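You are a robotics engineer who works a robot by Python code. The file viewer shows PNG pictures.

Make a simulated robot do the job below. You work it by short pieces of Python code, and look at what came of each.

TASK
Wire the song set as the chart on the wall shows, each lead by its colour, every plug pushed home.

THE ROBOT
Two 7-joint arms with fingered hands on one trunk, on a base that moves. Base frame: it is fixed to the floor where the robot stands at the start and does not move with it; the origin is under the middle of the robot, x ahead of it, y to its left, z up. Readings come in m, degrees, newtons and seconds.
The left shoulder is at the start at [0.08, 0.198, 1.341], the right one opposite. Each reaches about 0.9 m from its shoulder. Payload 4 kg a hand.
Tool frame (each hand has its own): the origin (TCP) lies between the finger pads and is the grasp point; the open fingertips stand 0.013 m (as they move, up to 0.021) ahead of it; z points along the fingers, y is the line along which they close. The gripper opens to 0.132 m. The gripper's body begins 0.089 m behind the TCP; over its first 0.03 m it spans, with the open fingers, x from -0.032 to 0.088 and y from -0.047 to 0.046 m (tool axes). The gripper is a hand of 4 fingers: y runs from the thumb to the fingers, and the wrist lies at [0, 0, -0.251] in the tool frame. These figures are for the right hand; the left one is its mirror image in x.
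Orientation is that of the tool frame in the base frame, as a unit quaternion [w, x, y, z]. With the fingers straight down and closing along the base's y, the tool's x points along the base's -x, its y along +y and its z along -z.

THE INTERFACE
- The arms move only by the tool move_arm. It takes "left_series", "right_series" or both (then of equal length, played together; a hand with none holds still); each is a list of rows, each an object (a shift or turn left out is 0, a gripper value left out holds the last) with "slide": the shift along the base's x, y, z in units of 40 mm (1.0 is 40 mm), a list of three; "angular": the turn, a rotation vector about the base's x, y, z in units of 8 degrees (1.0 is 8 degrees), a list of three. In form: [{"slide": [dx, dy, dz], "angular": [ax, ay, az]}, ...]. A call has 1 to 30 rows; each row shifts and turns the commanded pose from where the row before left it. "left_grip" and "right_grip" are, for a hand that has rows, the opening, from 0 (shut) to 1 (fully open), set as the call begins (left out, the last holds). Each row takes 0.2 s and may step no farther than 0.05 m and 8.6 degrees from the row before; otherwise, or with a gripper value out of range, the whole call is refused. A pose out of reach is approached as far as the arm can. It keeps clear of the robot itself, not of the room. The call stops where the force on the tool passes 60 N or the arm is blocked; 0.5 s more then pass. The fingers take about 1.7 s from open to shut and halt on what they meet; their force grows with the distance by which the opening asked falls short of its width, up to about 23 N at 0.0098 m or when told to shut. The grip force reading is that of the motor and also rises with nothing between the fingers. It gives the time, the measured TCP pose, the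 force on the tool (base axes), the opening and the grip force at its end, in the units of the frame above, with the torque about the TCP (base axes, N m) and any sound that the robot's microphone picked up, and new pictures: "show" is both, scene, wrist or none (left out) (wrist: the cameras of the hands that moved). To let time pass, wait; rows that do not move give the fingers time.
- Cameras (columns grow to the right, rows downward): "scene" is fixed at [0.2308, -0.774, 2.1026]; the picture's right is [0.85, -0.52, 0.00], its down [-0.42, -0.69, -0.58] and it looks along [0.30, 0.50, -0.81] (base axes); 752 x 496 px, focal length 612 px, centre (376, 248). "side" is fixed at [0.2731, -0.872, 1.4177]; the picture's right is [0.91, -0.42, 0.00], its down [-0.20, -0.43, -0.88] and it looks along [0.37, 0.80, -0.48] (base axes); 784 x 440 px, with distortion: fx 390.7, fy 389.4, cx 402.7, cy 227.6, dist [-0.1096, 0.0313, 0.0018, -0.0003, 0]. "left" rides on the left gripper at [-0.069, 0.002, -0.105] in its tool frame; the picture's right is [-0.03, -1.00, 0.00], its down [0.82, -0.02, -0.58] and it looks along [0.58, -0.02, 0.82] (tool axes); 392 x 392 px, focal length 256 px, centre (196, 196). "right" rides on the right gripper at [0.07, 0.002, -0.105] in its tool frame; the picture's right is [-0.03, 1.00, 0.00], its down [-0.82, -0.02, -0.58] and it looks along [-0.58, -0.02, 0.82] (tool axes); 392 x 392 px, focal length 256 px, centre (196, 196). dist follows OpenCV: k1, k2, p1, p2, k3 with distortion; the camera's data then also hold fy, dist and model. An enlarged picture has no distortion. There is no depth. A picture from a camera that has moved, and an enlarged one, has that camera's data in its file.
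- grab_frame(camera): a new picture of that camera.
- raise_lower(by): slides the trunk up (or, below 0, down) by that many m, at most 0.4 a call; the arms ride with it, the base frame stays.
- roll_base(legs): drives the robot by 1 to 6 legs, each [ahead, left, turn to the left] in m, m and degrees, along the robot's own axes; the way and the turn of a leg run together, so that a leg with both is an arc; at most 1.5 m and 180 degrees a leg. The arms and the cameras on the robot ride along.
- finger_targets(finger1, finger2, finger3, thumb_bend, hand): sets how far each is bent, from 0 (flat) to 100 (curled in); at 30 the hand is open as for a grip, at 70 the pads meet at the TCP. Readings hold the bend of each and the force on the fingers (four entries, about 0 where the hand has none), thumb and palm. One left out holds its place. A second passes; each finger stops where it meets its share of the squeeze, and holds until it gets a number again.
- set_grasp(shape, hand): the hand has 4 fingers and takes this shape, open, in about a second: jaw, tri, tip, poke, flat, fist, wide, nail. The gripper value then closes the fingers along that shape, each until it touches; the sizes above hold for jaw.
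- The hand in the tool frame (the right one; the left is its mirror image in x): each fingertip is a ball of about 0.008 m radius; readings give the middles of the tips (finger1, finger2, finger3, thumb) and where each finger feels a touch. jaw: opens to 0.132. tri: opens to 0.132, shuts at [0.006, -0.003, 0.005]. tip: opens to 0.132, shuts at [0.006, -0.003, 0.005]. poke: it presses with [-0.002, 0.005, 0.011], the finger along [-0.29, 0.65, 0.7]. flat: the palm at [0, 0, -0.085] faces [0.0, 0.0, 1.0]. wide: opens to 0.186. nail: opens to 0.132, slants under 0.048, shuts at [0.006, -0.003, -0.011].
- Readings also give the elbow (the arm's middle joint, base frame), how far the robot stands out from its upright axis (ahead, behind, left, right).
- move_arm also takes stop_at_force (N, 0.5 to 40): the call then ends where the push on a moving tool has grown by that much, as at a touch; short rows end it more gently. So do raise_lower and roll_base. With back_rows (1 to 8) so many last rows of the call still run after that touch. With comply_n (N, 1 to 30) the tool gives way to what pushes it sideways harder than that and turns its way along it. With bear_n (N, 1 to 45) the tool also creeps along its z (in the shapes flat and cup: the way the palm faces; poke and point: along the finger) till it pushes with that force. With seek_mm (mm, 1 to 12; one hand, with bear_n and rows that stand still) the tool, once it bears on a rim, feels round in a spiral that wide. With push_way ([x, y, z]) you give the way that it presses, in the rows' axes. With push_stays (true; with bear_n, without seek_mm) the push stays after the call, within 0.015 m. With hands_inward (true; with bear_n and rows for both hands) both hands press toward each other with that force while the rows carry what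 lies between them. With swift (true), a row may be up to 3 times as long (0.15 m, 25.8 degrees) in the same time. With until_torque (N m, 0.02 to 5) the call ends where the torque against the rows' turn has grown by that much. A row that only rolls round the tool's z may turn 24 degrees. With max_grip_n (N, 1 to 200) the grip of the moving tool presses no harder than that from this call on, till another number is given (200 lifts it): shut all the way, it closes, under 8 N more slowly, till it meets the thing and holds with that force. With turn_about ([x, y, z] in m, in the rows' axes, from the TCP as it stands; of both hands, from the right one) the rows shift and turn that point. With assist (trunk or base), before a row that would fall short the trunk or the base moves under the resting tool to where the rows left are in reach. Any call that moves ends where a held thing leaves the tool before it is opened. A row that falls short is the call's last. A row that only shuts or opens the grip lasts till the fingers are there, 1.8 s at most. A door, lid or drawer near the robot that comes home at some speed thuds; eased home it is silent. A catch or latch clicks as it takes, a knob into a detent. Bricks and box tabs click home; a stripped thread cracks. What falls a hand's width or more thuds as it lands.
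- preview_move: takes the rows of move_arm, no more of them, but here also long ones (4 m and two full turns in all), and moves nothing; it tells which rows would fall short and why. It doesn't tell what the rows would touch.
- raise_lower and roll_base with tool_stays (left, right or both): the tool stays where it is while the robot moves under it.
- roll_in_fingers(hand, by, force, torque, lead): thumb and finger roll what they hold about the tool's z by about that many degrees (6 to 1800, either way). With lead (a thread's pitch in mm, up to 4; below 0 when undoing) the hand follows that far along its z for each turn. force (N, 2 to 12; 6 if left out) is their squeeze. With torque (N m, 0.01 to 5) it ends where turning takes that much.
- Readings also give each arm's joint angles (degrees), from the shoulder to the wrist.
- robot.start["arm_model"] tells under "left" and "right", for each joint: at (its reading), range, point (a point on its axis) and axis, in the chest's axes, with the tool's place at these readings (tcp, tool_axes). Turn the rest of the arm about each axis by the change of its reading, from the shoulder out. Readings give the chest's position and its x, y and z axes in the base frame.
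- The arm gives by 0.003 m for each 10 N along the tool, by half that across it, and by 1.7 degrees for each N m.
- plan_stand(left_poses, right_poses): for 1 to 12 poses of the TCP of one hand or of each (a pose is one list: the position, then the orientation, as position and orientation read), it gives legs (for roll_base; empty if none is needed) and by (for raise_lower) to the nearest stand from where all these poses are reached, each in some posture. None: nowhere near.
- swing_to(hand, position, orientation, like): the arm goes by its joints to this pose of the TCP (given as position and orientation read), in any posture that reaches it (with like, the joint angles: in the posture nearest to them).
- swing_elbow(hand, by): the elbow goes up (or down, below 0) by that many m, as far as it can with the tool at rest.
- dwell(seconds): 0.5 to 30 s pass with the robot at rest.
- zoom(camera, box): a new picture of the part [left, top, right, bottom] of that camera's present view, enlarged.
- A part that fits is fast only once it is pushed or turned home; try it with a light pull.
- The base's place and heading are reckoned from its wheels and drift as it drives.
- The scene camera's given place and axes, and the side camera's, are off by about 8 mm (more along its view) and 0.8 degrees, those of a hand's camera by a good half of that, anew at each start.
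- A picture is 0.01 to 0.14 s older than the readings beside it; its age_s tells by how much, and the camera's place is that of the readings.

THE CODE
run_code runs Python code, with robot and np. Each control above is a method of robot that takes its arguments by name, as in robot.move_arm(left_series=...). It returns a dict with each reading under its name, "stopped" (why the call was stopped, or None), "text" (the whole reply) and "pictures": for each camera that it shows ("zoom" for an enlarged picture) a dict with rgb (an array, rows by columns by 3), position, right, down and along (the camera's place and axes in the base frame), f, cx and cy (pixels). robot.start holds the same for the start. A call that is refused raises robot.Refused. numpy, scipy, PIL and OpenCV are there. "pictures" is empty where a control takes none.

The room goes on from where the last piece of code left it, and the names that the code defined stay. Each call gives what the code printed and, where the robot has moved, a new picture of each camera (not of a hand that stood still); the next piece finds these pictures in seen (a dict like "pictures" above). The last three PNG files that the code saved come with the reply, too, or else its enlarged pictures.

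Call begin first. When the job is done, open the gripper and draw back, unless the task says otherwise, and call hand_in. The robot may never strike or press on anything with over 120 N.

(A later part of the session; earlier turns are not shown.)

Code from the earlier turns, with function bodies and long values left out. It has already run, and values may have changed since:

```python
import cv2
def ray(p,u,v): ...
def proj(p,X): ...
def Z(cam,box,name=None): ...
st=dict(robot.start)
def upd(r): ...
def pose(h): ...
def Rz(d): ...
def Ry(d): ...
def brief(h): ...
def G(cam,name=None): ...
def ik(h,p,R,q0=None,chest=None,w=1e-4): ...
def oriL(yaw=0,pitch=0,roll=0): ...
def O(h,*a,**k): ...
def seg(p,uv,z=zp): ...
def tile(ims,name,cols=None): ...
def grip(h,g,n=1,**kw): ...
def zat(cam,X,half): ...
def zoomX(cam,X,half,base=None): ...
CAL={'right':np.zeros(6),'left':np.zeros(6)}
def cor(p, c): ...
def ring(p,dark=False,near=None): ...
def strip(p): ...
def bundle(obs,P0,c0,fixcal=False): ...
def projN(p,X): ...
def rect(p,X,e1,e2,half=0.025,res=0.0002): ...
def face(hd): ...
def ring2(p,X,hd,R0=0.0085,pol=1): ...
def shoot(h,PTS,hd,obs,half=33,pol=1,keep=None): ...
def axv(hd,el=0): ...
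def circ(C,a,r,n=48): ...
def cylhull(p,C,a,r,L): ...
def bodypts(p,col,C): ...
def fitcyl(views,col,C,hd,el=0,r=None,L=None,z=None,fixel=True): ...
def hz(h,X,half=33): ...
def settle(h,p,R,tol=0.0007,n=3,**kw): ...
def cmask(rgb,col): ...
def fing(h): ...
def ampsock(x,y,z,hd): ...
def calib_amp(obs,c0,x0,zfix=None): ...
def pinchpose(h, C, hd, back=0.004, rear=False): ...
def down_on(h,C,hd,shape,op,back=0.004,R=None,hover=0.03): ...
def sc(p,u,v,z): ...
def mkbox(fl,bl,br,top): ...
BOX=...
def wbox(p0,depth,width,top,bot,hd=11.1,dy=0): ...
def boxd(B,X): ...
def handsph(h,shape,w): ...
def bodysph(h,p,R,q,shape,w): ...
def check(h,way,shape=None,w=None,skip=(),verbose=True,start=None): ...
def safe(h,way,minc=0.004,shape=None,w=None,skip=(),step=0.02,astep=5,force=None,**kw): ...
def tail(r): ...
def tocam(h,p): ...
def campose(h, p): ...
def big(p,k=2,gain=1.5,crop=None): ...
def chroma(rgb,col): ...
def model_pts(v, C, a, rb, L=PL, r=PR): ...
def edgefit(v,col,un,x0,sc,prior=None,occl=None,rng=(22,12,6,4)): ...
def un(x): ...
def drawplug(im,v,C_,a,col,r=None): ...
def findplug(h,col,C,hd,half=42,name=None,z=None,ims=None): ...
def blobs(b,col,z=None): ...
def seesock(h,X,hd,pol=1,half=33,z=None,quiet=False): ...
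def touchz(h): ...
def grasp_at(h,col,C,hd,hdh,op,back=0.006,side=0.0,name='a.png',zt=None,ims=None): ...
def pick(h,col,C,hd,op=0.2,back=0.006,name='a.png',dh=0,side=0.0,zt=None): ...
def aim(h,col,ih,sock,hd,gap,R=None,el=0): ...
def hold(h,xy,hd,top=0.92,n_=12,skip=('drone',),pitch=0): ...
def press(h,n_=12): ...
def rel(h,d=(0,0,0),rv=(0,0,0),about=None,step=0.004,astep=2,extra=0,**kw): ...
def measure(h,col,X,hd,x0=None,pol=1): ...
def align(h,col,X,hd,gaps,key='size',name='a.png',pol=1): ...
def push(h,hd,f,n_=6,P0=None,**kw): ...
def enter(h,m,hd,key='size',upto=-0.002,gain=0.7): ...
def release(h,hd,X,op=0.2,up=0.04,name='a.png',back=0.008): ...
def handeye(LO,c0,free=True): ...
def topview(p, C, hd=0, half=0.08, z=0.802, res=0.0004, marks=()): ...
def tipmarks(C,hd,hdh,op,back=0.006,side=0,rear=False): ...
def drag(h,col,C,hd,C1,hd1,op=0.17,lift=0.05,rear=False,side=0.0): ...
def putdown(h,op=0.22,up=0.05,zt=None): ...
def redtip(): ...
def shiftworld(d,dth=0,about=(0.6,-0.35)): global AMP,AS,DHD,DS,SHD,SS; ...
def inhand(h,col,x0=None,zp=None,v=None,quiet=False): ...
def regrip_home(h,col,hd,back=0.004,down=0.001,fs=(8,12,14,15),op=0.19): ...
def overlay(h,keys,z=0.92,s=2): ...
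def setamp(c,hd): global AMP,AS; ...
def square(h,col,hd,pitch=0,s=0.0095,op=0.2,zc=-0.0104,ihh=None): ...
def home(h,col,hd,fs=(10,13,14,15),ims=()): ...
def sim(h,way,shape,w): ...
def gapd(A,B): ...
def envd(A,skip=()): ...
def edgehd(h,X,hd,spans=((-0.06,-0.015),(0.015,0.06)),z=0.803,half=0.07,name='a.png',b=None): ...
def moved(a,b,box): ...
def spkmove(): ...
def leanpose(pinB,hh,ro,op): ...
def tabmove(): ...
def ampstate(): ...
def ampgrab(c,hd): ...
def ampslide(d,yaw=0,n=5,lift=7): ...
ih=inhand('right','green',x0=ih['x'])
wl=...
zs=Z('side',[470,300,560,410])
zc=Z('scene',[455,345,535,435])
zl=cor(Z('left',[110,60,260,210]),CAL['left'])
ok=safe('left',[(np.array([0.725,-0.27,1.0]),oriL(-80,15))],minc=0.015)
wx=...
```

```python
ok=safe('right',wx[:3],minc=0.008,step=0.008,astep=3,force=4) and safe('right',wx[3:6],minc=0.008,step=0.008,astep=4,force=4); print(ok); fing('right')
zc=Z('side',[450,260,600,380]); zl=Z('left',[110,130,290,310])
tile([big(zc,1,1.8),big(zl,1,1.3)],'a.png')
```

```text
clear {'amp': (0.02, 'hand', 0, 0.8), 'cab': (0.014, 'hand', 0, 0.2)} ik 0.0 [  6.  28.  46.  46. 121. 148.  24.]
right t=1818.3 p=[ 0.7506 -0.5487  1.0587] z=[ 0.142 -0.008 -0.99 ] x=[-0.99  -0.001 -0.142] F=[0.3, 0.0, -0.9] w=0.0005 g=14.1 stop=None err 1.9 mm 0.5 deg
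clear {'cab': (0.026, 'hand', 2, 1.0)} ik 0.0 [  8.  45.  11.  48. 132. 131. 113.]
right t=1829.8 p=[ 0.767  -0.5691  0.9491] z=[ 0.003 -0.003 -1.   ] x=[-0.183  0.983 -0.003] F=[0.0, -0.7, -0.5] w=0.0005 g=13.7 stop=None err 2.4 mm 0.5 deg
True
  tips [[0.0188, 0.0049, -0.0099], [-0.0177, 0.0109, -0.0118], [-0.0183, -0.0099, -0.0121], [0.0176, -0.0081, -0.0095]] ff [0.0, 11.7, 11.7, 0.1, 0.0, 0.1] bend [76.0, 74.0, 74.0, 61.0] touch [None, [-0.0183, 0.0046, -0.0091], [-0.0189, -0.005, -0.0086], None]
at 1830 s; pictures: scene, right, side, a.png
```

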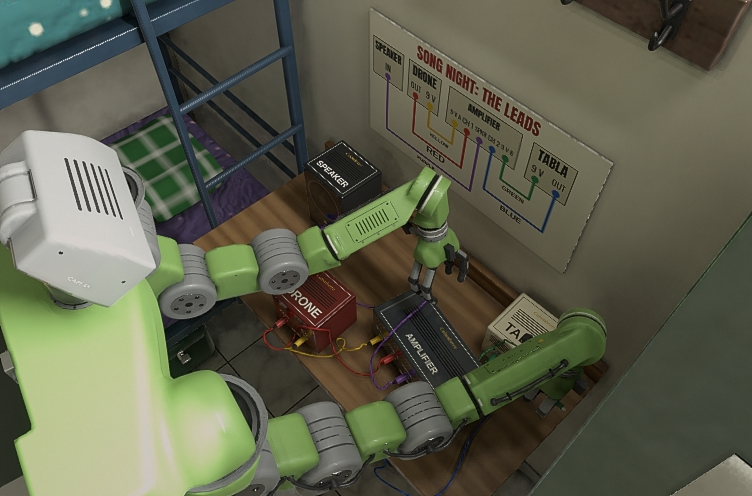

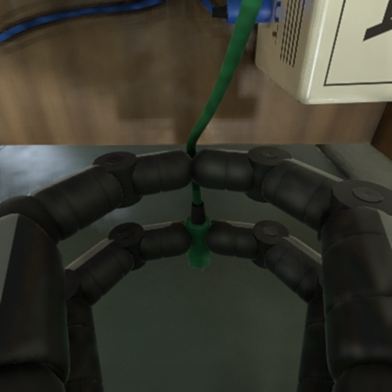

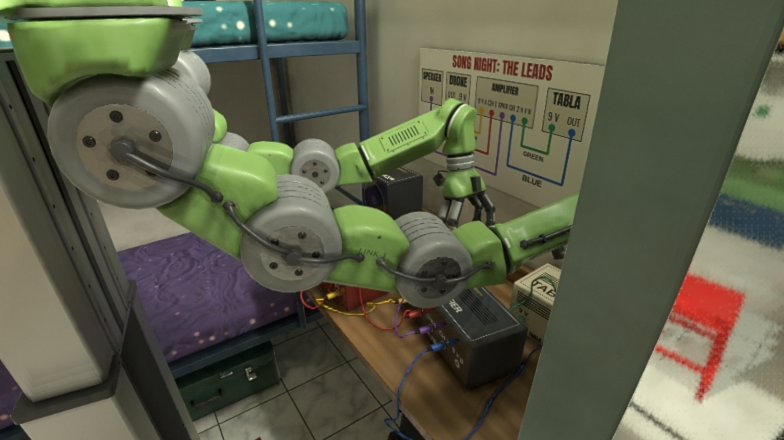

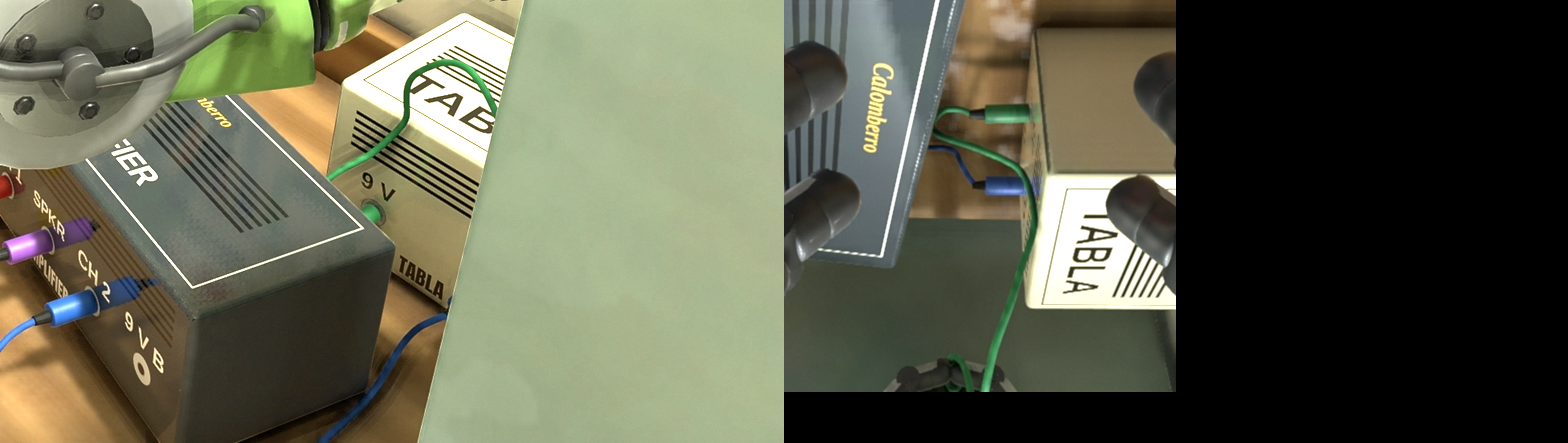

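```python
ok=safe('right',wx[6:8],minc=0.008,step=0.005,astep=4,force=4); print(ok); fing('right')
zc=Z('side',[450,260,600,380]); zl=Z('left',[110,130,290,310])
tile([big(zc,1,1.8),big(zl,1,1.3)],'a.png')
```

```text
clear {'tabla': (0.012, 'hand', 0, 0.8), 'amp': (0.015, 'hand', 1, 1.0), 'cab': (0.023, 'hand', 1, 1.0)} ik 0.0 [  9.  42.   2.  48. 144. 111. 124.]
right t=1835.4 p=[ 0.7395 -0.5767  0.8396] z=[ 0.  0. -1.] x=[-0.191  0.982  0.   ] F=[-0.6, 0.5, -0.5] w=0.0004 g=14.3 stop=None err 1.4 mm 0.0 deg
True
  tips [[0.0188, 0.0049, -0.0099], [-0.0177, 0.0109, -0.0118], [-0.0183, -0.0099, -0.0121], [0.0181, -0.0085, -0.0092]] ff [0.0, 11.9, 11.8, 0.0, 0.0, 0.1] bend [76.0, 74.0, 74.0, 61.0] touch [None, [-0.0172, 0.0057, -0.008], [-0.0191, -0.005, -0.0088], None]
at 1835 s; pictures: scene, right, side, a.png
```

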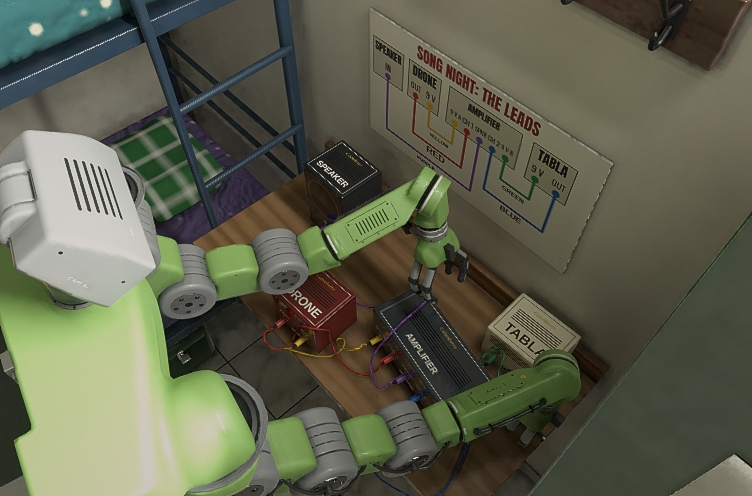

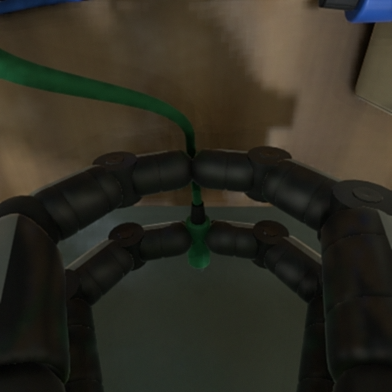

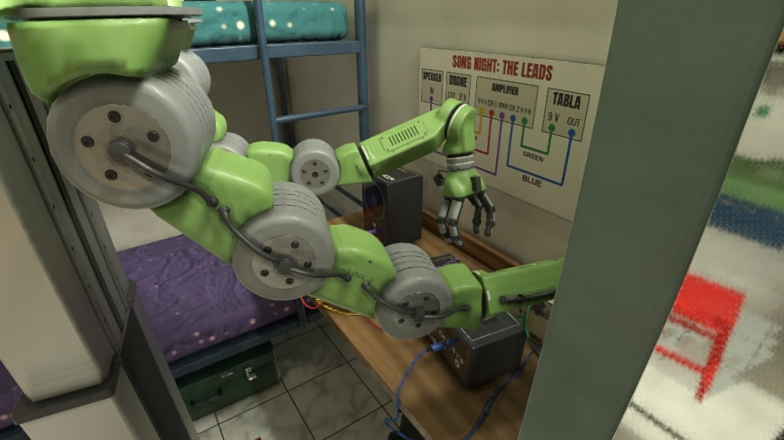

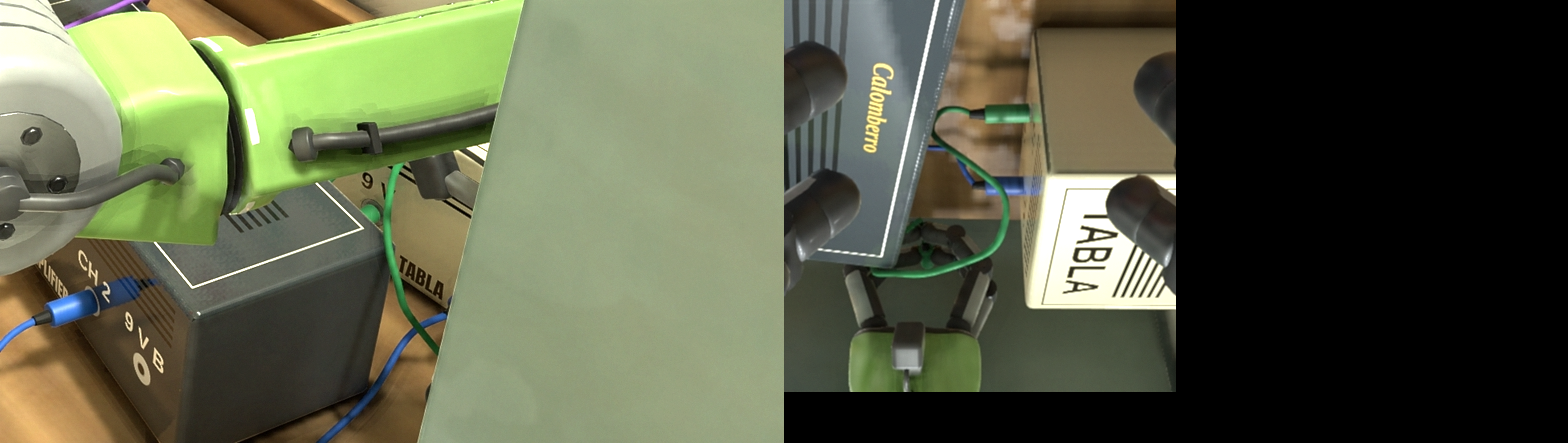

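```python
V=[]
for p,Rl in[((0.70,-0.345,1.02),oriL(-72,20)),((0.775,-0.345,1.02),oriL(-97,20))]:
    assert safe('left',[(np.array(p),Rl)],minc=0.015)
    upd(robot.dwell(seconds=0.5))
    V.append(hz('left',np.array([0.745,-0.46,0.92]),80))
tile([big(v,2,1.3)[40:740,40:740] for v in V],'a.png')
```

```text
clear {} ik 0.0 [-19.  20.  46.  52. 149. 131.  -4.]
left t=1837.3 p=[ 0.7018 -0.3443  1.0203] z=[ 0.104 -0.318 -0.942] x=[ 0.297 -0.895  0.334] F=[0.5, 0.3, 0.9] w=0.0658 g=0.1 stop=None err 2.0 mm 0.6 deg
clear {} ik 0.0 [-15.  56.  20.  23. 161. 117. -28.]
left t=1839.6 p=[ 0.7739 -0.3456  1.0189] z=[-0.045 -0.345 -0.938] x=[-0.117 -0.93   0.347] F=[-0.1, -0.3, 0.5] w=0.0658 g=0.1 stop=None err 1.7 mm 0.4 deg
at 1840 s; pictures: scene, left, side, a.png
```

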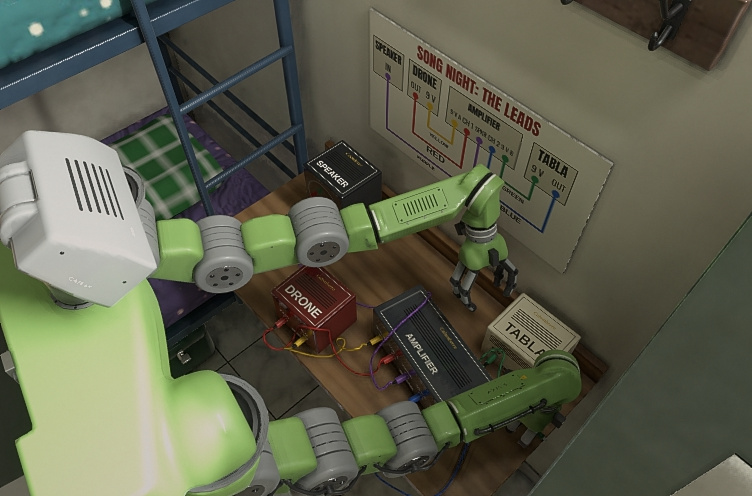

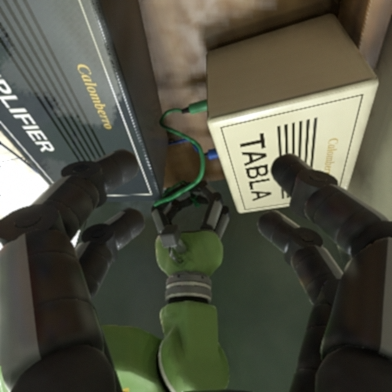

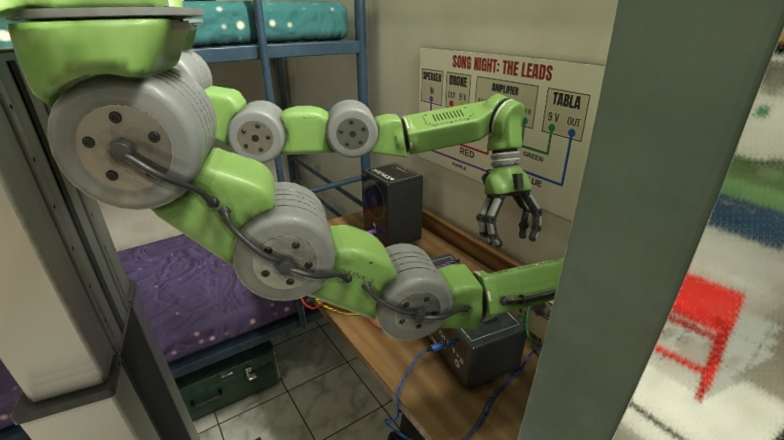

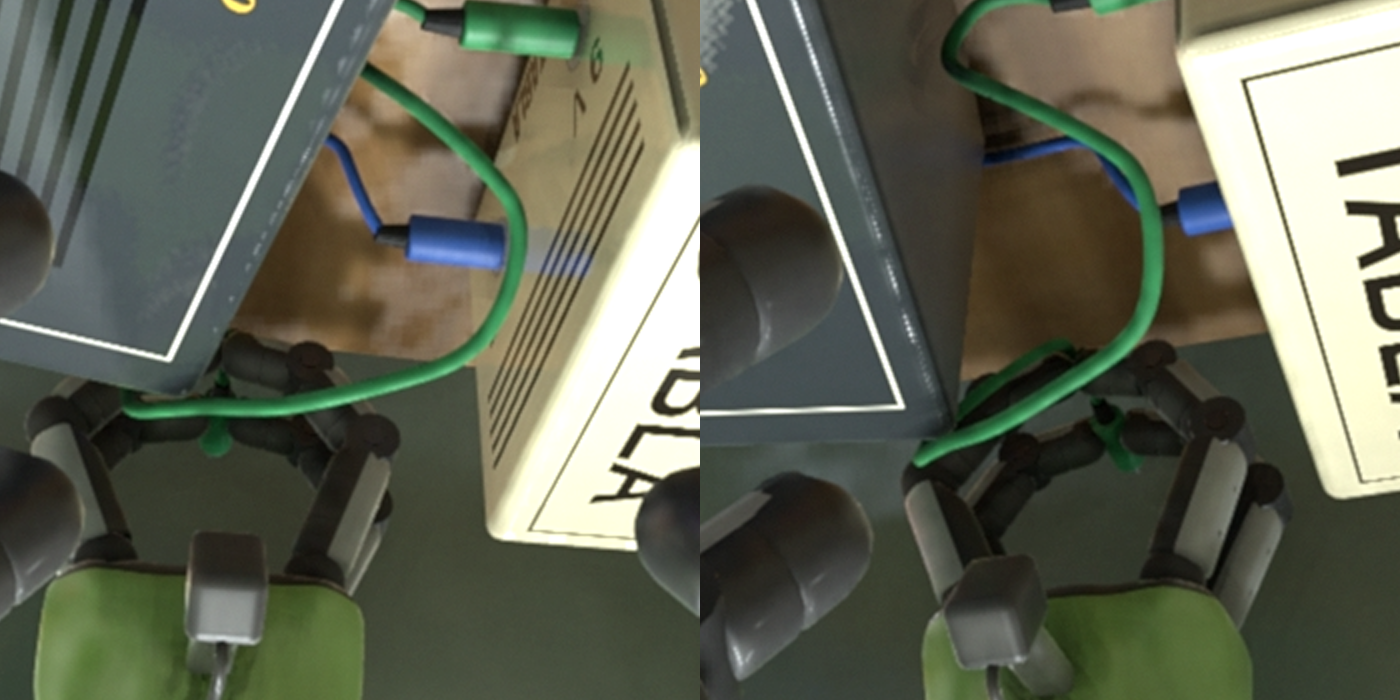

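```python
A_=np.array([(365,70),(420,110),(470,155),(505,190),(517,230),(512,280),(495,325),(460,358),(400,383),(320,401),(240,406),(160,411),(127,405)],float)
B_=np.array([(985,5),(958,35),(952,65),(990,88),(1050,120),(1110,150),(1143,190),(1152,240),(1148,300),(1128,342),(1080,375),(1020,408),(960,438),(920,460)],float)-[700,0]
A_=(A_+40)/2; B_=(B_+40)/2
t=np.linspace(0,len(B_)-1,400); Bd=np.c_[np.interp(t,range(len(B_)),B_[:,0]),np.interp(t,range(len(B_)),B_[:,1])]
for a in A_:
    o,d=ray(V[0],*a); best=None
    for s in np.arange(0.15,0.42,0.0005):
        X=o+d/np.linalg.norm(d)*s; e=np.linalg.norm(Bd-np.array(proj(V[1],X)),axis=1).min()
        if best is None or e<best[0]: best=(e,X)
    print(a,round(best[0],1),best[1].round(3))
```

```text
[202.5  55. ] 0.2 [ 0.731 -0.416  0.875]
[230.  75.] 0.1 [ 0.742 -0.411  0.89 ]
[255.   97.5] 0.3 [ 0.753 -0.412  0.898]
[272.5 115. ] 0.2 [ 0.763 -0.414  0.904]
[278.5 135. ] 0.1 [ 0.768 -0.42   0.908]
[276. 160.] 0.2 [ 0.77  -0.428  0.916]
[267.5 182.5] 0.2 [ 0.769 -0.435  0.923]
[250. 199.] 0.1 [ 0.765 -0.445  0.927]
[220.  211.5] 0.2 [ 0.753 -0.453  0.931]
[180.  220.5] 0.2 [ 0.736 -0.459  0.936]
[140. 223.] 0.2 [ 0.723 -0.477  0.929]
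[100.  225.5] 0.2 [ 0.708 -0.499  0.92 ]
[ 83.5 222.5] 0.1 [ 0.702 -0.519  0.906]
at 1840 s; pictures: none, as the robot has not moved
```

```python
RLq=oriL(-79,18)
def frontpair(Q,R): return np.array(Q)-R@np.array([0.018,0,0.005])
print(RLq[:,0])
Q=np.array([0.766,-0.436,0.9225]); t=frontpair(Q,RLq)
grip('left',0.15,max_grip_n=200)
check('left',[(t+[-0.004,0.006,0.04],RLq),(t,RLq)])
check('left',[(t+[-0.004,0.006,0.04],RLq),(t,RLq),(frontpair([0.764,-0.47,0.897],RLq),RLq)],w=0.004)
ok=safe('left',[(t+[-0.003,0.006,0.035],RLq)],minc=0.008,step=0.01,force=4)
settle('left',t+[-0.003,0.006,0.035],RLq,tol=0.001)
v=hz('left',Q,70); im=big(v,2,1.3).copy()
for X in [Q,[0.753,-0.453,0.931],[0.763,-0.414,0.904]]: cv2.circle(im,tuple(int(2*x) for x in proj(v,np.array(X))),8,(255,0,255),1)
tile([im],'a.png')
```

```text
[ 0.1815 -0.9336  0.309 ]
clear {'tabla': (-0.005, 'hand', 1, 1.0), 'amp': (0.005, 'hand', 1, 1.0)} ik 0.0059 [-24.  61. -12.  44. 163.  99.   5.]
clear {'tabla': (-0.007, 'hand', 2, 1.0), 'amp': (-0.005, 'hand', 2, 1.0), 'other': (0.008, 'hand', 2, 1.0)} ik 0.02 [-28.  62. -12.  39. 163.  91.  12.]
clear {'tabla': (0.024, 'hand', 0, 1.0), 'amp': (0.028, 'hand', 0, 1.0)} ik 0.0 [-23.  50.  16.  29. 163. 103.   3.]
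left t=1846.5 p=[ 0.7581 -0.4112  0.9556] z=[ 0.057 -0.302 -0.952] x=[ 0.172 -0.936  0.307] F=[-0.3, -0.2, 0.5] w=0.019 g=0.0 stop=None err 1.8 mm 0.6 deg
at 1847 s; pictures: scene, left, side, a.png
```

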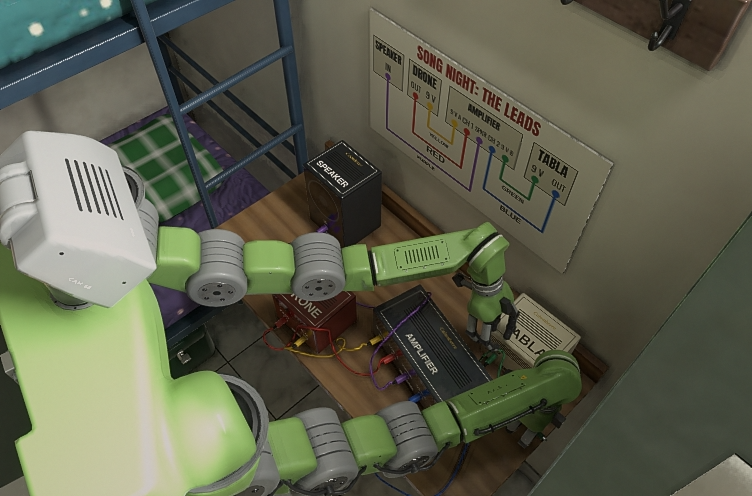

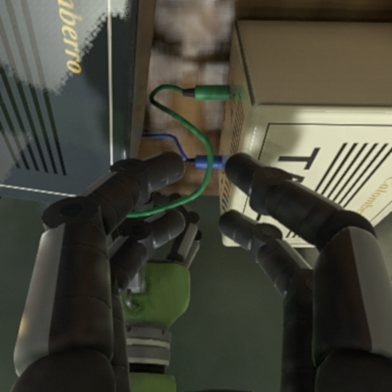

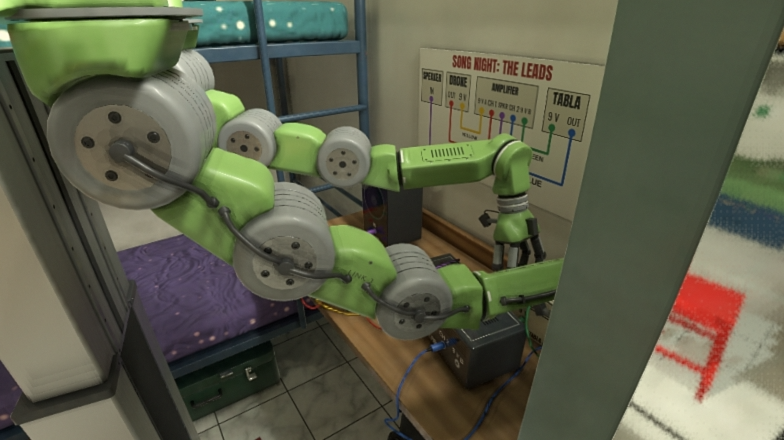

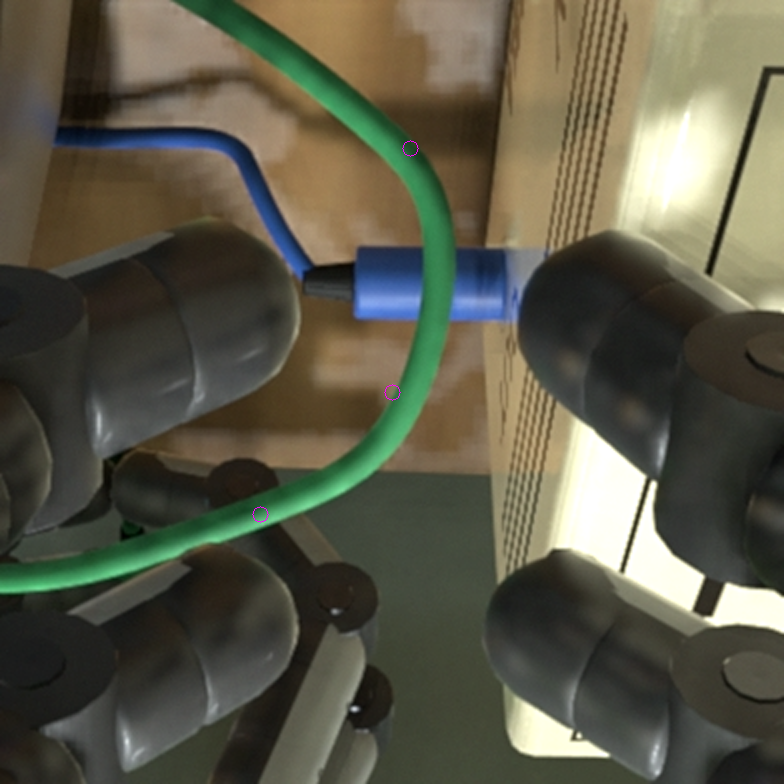

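```python
def tilted(hd,tdir,tilt): return Rz(tdir)@Ry(-tilt)@Rz(-tdir)@oriL(hd)
Q1=np.array([0.764,-0.446,0.9275]); Q2=np.array([0.770,-0.495,0.928])
SR=sim('right',[(np.array([0.64,-0.583,0.845]),O('right',-79))],'nail',0.008)
for hdq,td,tl in[(-100,-50,20),(-100,-50,28),(-95,-45,30),(-90,-55,28)]:
    Rq=tilted(hdq,td,tl); print(hdq,td,tl,Rq[:,2].round(2),Rq[:,1].round(2))
    t1=frontpair(Q1,Rq); t2=frontpair(Q2,Rq)
    check('left',[(t1+[0,0,0.03],Rq),(t1,Rq)])
    A=sim('left',[(t1,Rq),(t2,Rq)],'jaw',0.004); print('   end',envd(A),A[2].round(0),round(A[3],4),'gap',gapd(A,SR))
```

```text
-100 -50 20 [ 0.22 -0.26 -0.94] [-0.96  0.14 -0.26]
clear {'tabla': (-0.0, 'hand', 1, 1.0), 'amp': (0.012, 'hand', 1, 1.0)} ik 0.0 [-27.  42.  19.  35. 160.  92. -11.]
   end {'tabla': 0.006, 'amp': 0.022} [-31.  61.  -3.  30. 163.  83.  -4.] 0.0 gap 0.06825276104197894
-100 -50 28 [ 0.3  -0.36 -0.88] [-0.93  0.1  -0.36]
clear {'tabla': (-0.002, 'hand', 1, 1.0), 'amp': (0.007, 'hand', 1, 1.0)} ik 0.002 [-26.  47. -12.  68. 163.  93. -11.]
   end {'tabla': 0.004, 'amp': 0.016} [-31.  54. -12.  56. 163.  85.  -4.] 0.0063 gap 0.06650663521644744
-95 -45 30 [ 0.35 -0.35 -0.87] [-0.92  0.01 -0.38]
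clear {'tabla': (-0.001, 'hand', 1, 1.0), 'amp': (0.003, 'hand', 1, 1.0), 'other': (0.034, 'hand', 1, 0.5)} ik 0.0 [-27.  37.   4.  63. 163.  89.  -5.]
   end {'tabla': 0.007, 'amp': 0.012} [-31.  51. -12.  60. 163.  83.   2.] 0.0016 gap 0.06306556826830322
-90 -55 28 [ 0.27 -0.38 -0.88] [-0.96 -0.05 -0.27]
clear {'tabla': (-0.002, 'hand', 1, 1.0), 'amp': (0.004, 'hand', 1, 1.0), 'other': (0.032, 'hand', 0, 1.0)} ik 0.0075 [-26.  48. -12.  68. 163.  95.  -2.]
   end {'tabla': 0.006, 'amp': 0.012} [-30.  54. -12.  56. 163.  87.   5.] 0.0123 gap 0.06510791242476048
at 1847 s; pictures: none, as the robot has not moved
```

```python
Rq=tilted(-100,-38,18); Q1=np.array([0.7615,-0.447,0.9295]); t1=frontpair(Q1,Rq)
ok=safe('left',[(t1+[0,0,0.025],Rq)],minc=0.008,step=0.008,astep=3,force=4); settle('left',t1+[0,0,0.025],Rq,tol=0.001)
ok=ok and safe('left',[(t1,Rq)],minc=0.002,step=0.004,force=3); print(ok); fing('left')
v=hz('left',Q1,70); im=big(v,2,1.3).copy()
for X in [Q1]: cv2.circle(im,tuple(int(2*x) for x in proj(v,np.array(X))),8,(255,0,255),1)
tile([im],'a.png'); tile([big(Z('scene',[450,320,540,400]),1,2)],'b.png')
```

```text
clear {'tabla': (0.025, 'hand', 0, 0.33), 'amp': (0.03, 'hand', 0, 0.33), 'other': (0.034, 'hand', 0, 1.0)} ik 0.0 [-29.  42.  23.  35. 153.  98. -11.]
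left t=1849.8 p=[ 0.7634 -0.4291  0.9579] z=[ 0.245 -0.199 -0.949] x=[-0.187 -0.97   0.155] F=[0.0, -0.8, 0.1] w=0.019 g=0.1 stop=None err 1.4 mm 0.7 deg
clear {'tabla': (0.005, 'hand', 0, 1.0), 'amp': (0.012, 'hand', 0, 1.0)} ik 0.0 [-29.  43.  19.  34. 155.  94.  -9.]
left t=1852.8 p=[ 0.7636 -0.4283  0.9324] z=[ 0.244 -0.19  -0.951] x=[-0.194 -0.97   0.144] F=[-0.7, 0.7, -0.1] w=0.0194 g=0.1 stop=None err 0.8 mm 0.1 deg
True
  tips [[-0.0182, 0.0179, 0.0052], [0.0188, 0.0175, 0.0056], [0.0185, -0.0168, 0.0045], [-0.0178, -0.0182, 0.0048]] ff [0.0, 0.1, 0.1, 0.0, 0.4, 0.1] bend [64.0, 64.0, 64.0, 64.0] touch [None, None, None, [-0.0236, -0.0202, 0.0132]]
at 1853 s; pictures: scene, left, side, a.png, b.png
```

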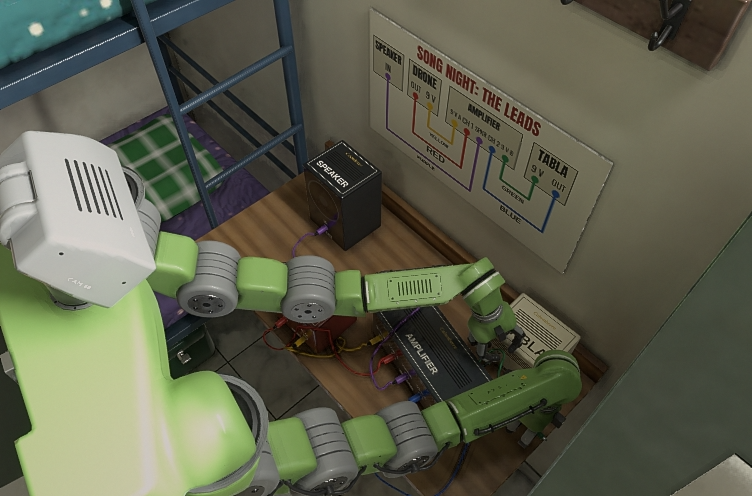

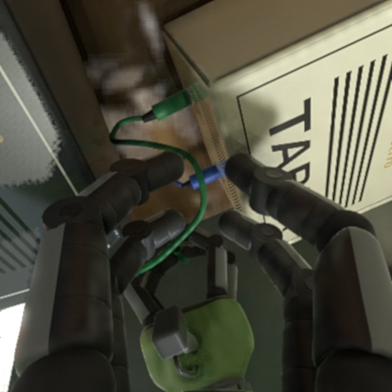

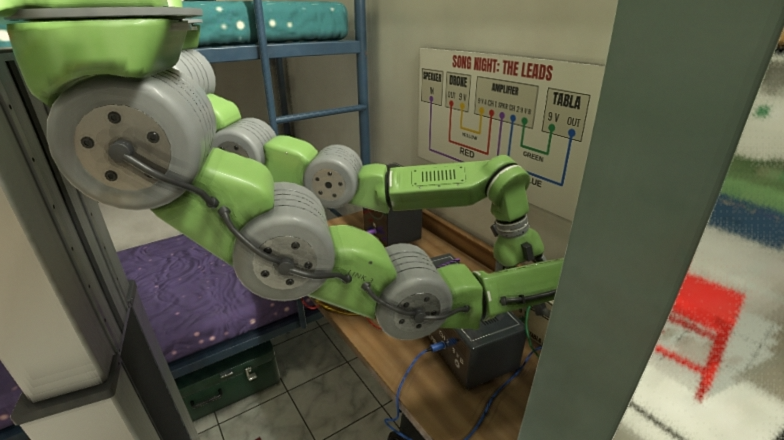

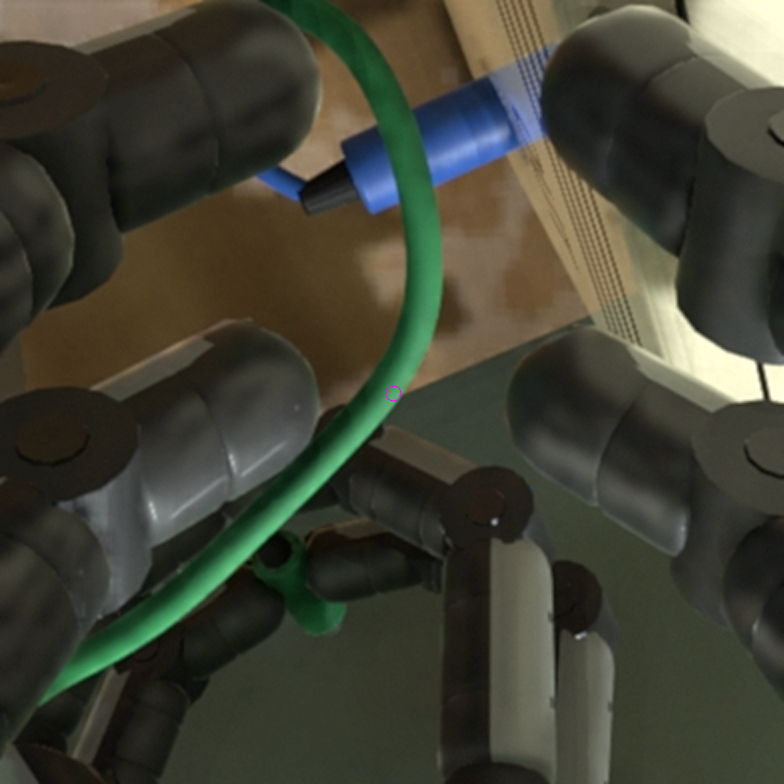

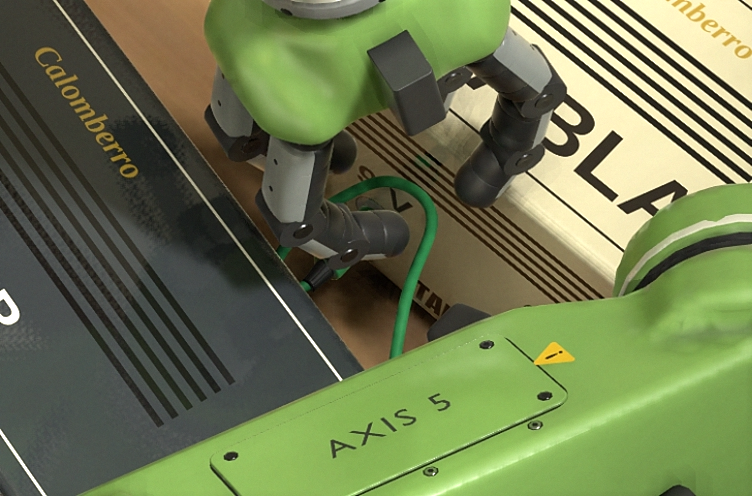

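```python
grip('left',0,n=6,max_grip_n=5); print(brief('left')); fing('left')
v=hz('left',Q1,70); tile([big(v,2,1.3)],'a.png'); tile([big(Z('scene',[450,320,540,400]),1,2)],'b.png')
```

```text
left t=1854.8 p=[ 0.7634 -0.4285  0.9321] z=[ 0.244 -0.19  -0.951] x=[-0.194 -0.97   0.144] F=[0.8, -0.3, -0.2] w=0.0 g=5.4 stop=None
  tips [[-0.0177, 0.0065, 0.0047], [0.0181, 0.0068, 0.0047], [0.018, -0.0051, 0.0047], [-0.0185, -0.006, 0.0057]] ff [0.1, 0.0, 0.0, 0.0, 0.1, 0.0] bend [71.0, 71.0, 71.0, 70.0] touch [None, None, None, [-0.0236, -0.0202, 0.0132]]
at 1855 s; pictures: scene, left, side, a.png, b.png
```

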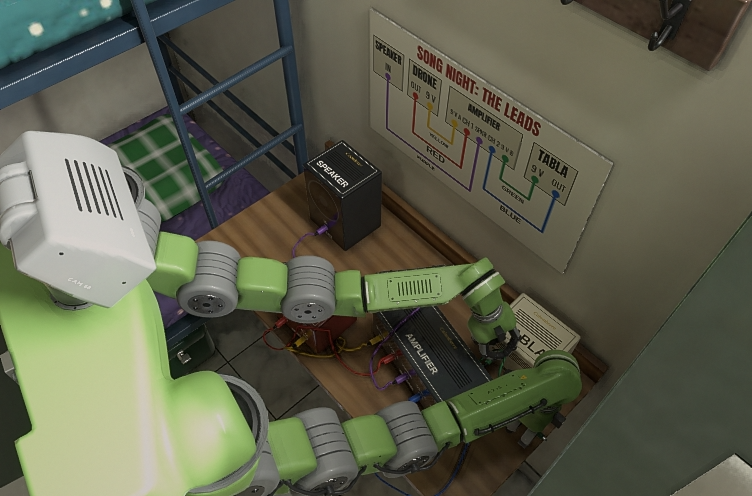

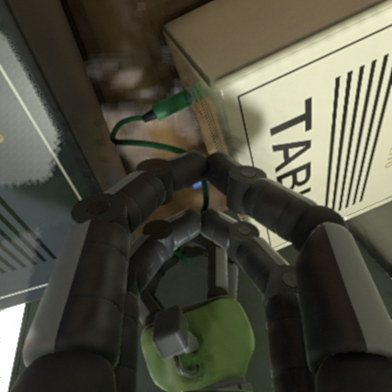

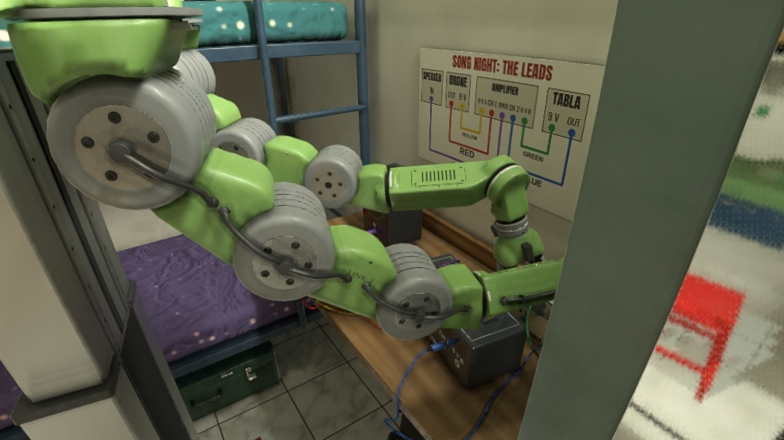

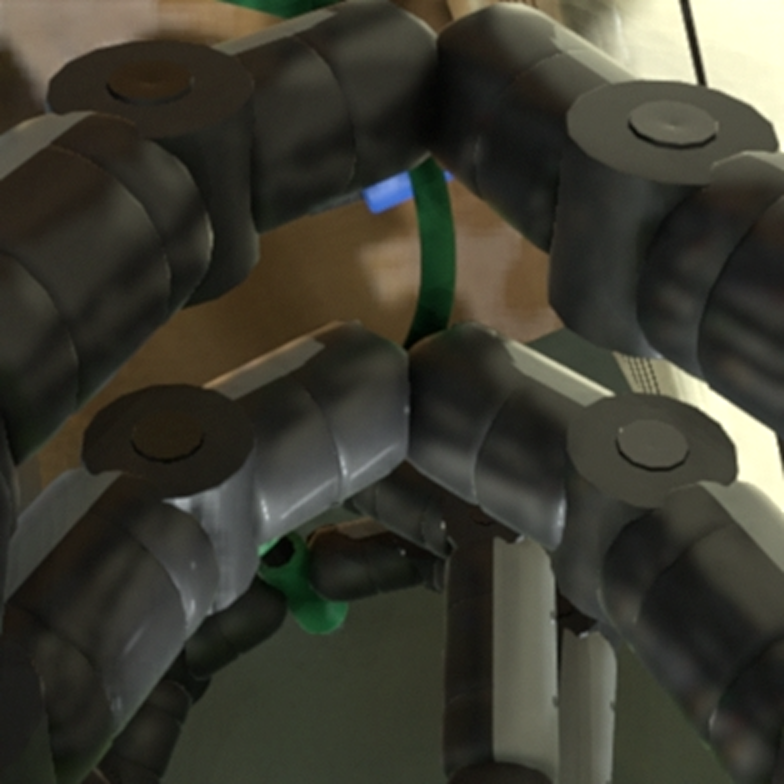

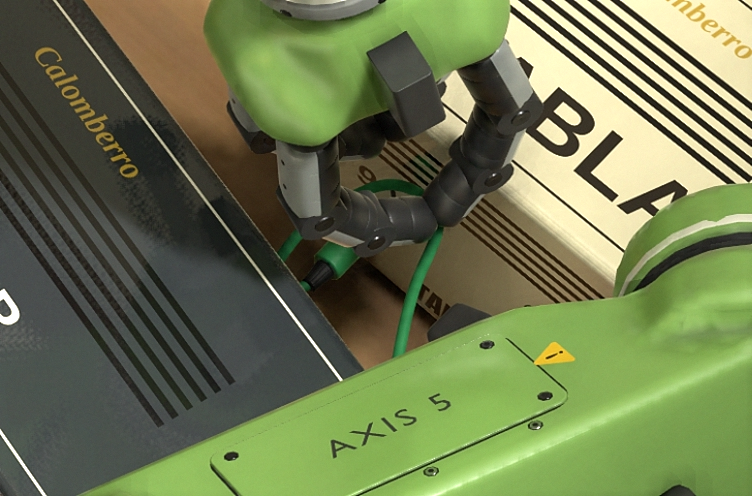

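```python
S_=handsph('left','jaw',0.0)
def lowest(xy,Rq,marg=0.003):
    for z in np.arange(0.93,0.86,-0.002):
        t=frontpair([xy[0],xy[1],z],Rq); X=S_[:,:3]@Rq.T+t
        if min((boxd(BOX[k],X)-S_[:,3]).min() for k in('amp','tabla'))<marg: return z+0.002
    return z
q0=np.array(st['left_joint angles']); res=[]
for xy in[(0.755,-0.46),(0.755,-0.48),(0.748,-0.48),(0.75,-0.50),(0.74,-0.51),(0.75,-0.52)]:
    best=[]
    for hdq in(-20,-35,-50,-65,-80,-100,-120,-140):
        for td,tl in[(-38,10),(-38,18),(-38,28),(-80,20),(-80,35),(0,18),(0,30)]:
            Rq_=tilted(hdq,td,tl); z=lowest(xy,Rq_); q,e=ik('left',frontpair([*xy,z],Rq_),Rq_,q0)
            best.append((round(z,3),round(e,3),hdq,td,tl))
    print(xy,sorted([b for b in best if b[1]<0.003])[:3],'| any',sorted(best)[:2])
print(S_.round(3))
```

```text
(0.755, -0.46) [(np.float64(0.91), 0.001, -100, -38, 10), (np.float64(0.912), 0.0, -120, 0, 18), (np.float64(0.914), 0.0, -140, 0, 18)] | any [(np.float64(0.91), 0.001, -100, -38, 10), (np.float64(0.912), 0.0, -120, 0, 18)]
(0.755, -0.48) [(np.float64(0.908), 0.0, -140, -38, 18), (np.float64(0.91), 0.0, -120, -38, 18), (np.float64(0.91), 0.0, -120, 0, 18)] | any [(np.float64(0.904), 0.003, -140, 0, 18), (np.float64(0.908), 0.0, -140, -38, 18)]
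(0.748, -0.48) [(np.float64(0.914), 0.0, -140, -38, 18), (np.float64(0.914), 0.0, -140, 0, 18), (np.float64(0.916), 0.002, -100, -38, 10)] | any [(np.float64(0.904), 0.012, -140, -38, 10), (np.float64(0.908), 0.024, -140, -80, 20)]
(0.75, -0.5) [(np.float64(0.91), 0.0, -140, -38, 18), (np.float64(0.916), 0.0, -140, 0, 30), (np.float64(0.918), 0.0, -140, -38, 28)] | any [(np.float64(0.902), 0.021, -140, -38, 10), (np.float64(0.906), 0.008, -140, 0, 18)]
(0.74, -0.51) [(np.float64(0.92), 0.0, -140, -38, 18), (np.float64(0.92), 0.0, -100, 0, 18), (np.float64(0.922), 0.0, -120, -38, 18)] | any [(np.float64(0.916), 0.016, -140, -38, 10), (np.float64(0.918), 0.005, -140, 0, 18)]
(0.75, -0.52) [(np.float64(0.912), 0.002, -120, -38, 18), (np.float64(0.914), 0.0, -140, 0, 30), (np.float64(0.914), 0.0, -100, -38, 18)] | any [(np.float64(0.902), 0.028, -140, -38, 10), (np.float64(0.904), 0.024, -120, -38, 10)]
[[ 0.018 -0.008  0.005  0.009]
 [ 0.018 -0.024 -0.012  0.01 ]
 [ 0.018 -0.038 -0.042  0.013]
 [ 0.018 -0.033 -0.09   0.013]
 [ 0.018 -0.016 -0.004  0.01 ]
 [ 0.018 -0.031 -0.027  0.012]
 [ 0.018 -0.036 -0.066  0.013]
 [ 0.018  0.008  0.005  0.009]
 [ 0.018  0.024 -0.012  0.01 ]
 [ 0.018  0.038 -0.042  0.013]
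 [ 0.018  0.033 -0.09   0.013]
 [ 0.018  0.016 -0.004  0.01 ]
 [ 0.018  0.031 -0.027  0.012]
 [ 0.018  0.036 -0.066  0.013]
 [-0.018 -0.008  0.005  0.009]
 [-0.018 -0.024 -0.012  0.01 ]
 [-0.018 -0.038 -0.042  0.013]
 [-0.018 -0.033 -0.09   0.013]
 [-0.018 -0.016 -0.004  0.01 ]
 [-0.018 -0.031 -0.027  0.012]
 [-0.018 -0.036 -0.066  0.013]
 [-0.018  0.008  0.005  0.009]
 [-0.018  0.024 -0.012  0.01 ]
 [-0.018  0.038 -0.042  0.013]
 [-0.018  0.033 -0.09   0.013]
 [-0.018  0.016 -0.004  0.01 ]
 [-0.018  0.031 -0.027  0.012]
 [-0.018  0.036 -0.066  0.013]
 [ 0.018 -0.03  -0.102  0.017]
 [ 0.018  0.    -0.102  0.017]
 [ 0.018  0.03  -0.102  0.017]
 [-0.018 -0.03  -0.102  0.017]
 [-0.018  0.    -0.102  0.017]
 [-0.018  0.03  -0.102  0.017]
 [ 0.018 -0.03  -0.125  0.017]
 [ 0.018  0.    -0.125  0.017]
 [ 0.018  0.03  -0.125  0.017]
 [-0.018 -0.03  -0.125  0.017]
 [-0.018  0.    -0.125  0.017]
 [-0.018  0.03  -0.125  0.017]
 [ 0.018 -0.03  -0.15   0.017]
 [ 0.018  0.    -0.15   0.017]
 [ 0.018  0.03  -0.15   0.017]
 [-0.018 -0.03  -0.15   0.017]
 [-0.018  0.    -0.15   0.017]
 [-0.018  0.03  -0.15   0.017]
 [ 0.046  0.    -0.107  0.011]
 [ 0.046  0.    -0.126  0.011]
 [-0.075  0.    -0.11   0.021]
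 [-0.05   0.    -0.125  0.012]
 [-0.     0.    -0.18   0.042]
 [-0.     0.    -0.22   0.045]
 [-0.     0.    -0.255  0.052]]
at 1855 s; pictures: none, as the robot has not moved
```

```python
grip('left',0.15,n=2,max_grip_n=200)
rel('left',[0,0.004,0.018],step=0.005); settle('left',pose('left')[0],pose('left')[1])
Rq=tilted(-88,-10,16); Q1=np.array([0.766,-0.436,0.9165]); t1=frontpair(Q1,Rq)
check('left',[(t1+[0,0,0.03],Rq),(t1,Rq)])
ok=safe('left',[(t1+[0,0,0.03],Rq)],minc=0.006,step=0.006,astep=3,force=4); settle('left',t1+[0,0,0.03],Rq,tol=0.001)
v=hz('left',Q1,70); im=big(v,2,1.3).copy()
for X in [[0.769,-0.435,0.923],[0.753,-0.453,0.931],[0.763,-0.414,0.904]]: cv2.circle(im,tuple(int(2*x) for x in proj(v,np.array(X))),8,(255,0,255),1)
tile([im],'a.png'); tile([big(Z('scene',[450,320,540,400]),1,2)],'b.png')
```

```text
clear {'tabla': (-0.003, 'hand', 1, 1.0), 'amp': (0.003, 'hand', 1, 1.0)} ik 0.0 [-31.  46.  15.  32. 146.  94.   6.]
clear {'tabla': (0.025, 'hand', 0, 1.0), 'amp': (0.027, 'hand', 0, 1.0)} ik 0.0 [-31.  45.  20.  33. 144. 100.   3.]
left t=1858.8 p=[ 0.765  -0.4181  0.9502] z=[ 0.275 -0.048 -0.96 ] x=[ 0.029 -0.998  0.058] F=[-0.2, 0.1, -0.7] w=0.0193 g=0.1 stop=None err 0.9 mm 0.3 deg
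at 1859 s; pictures: scene, left, side, a.png, b.png
```

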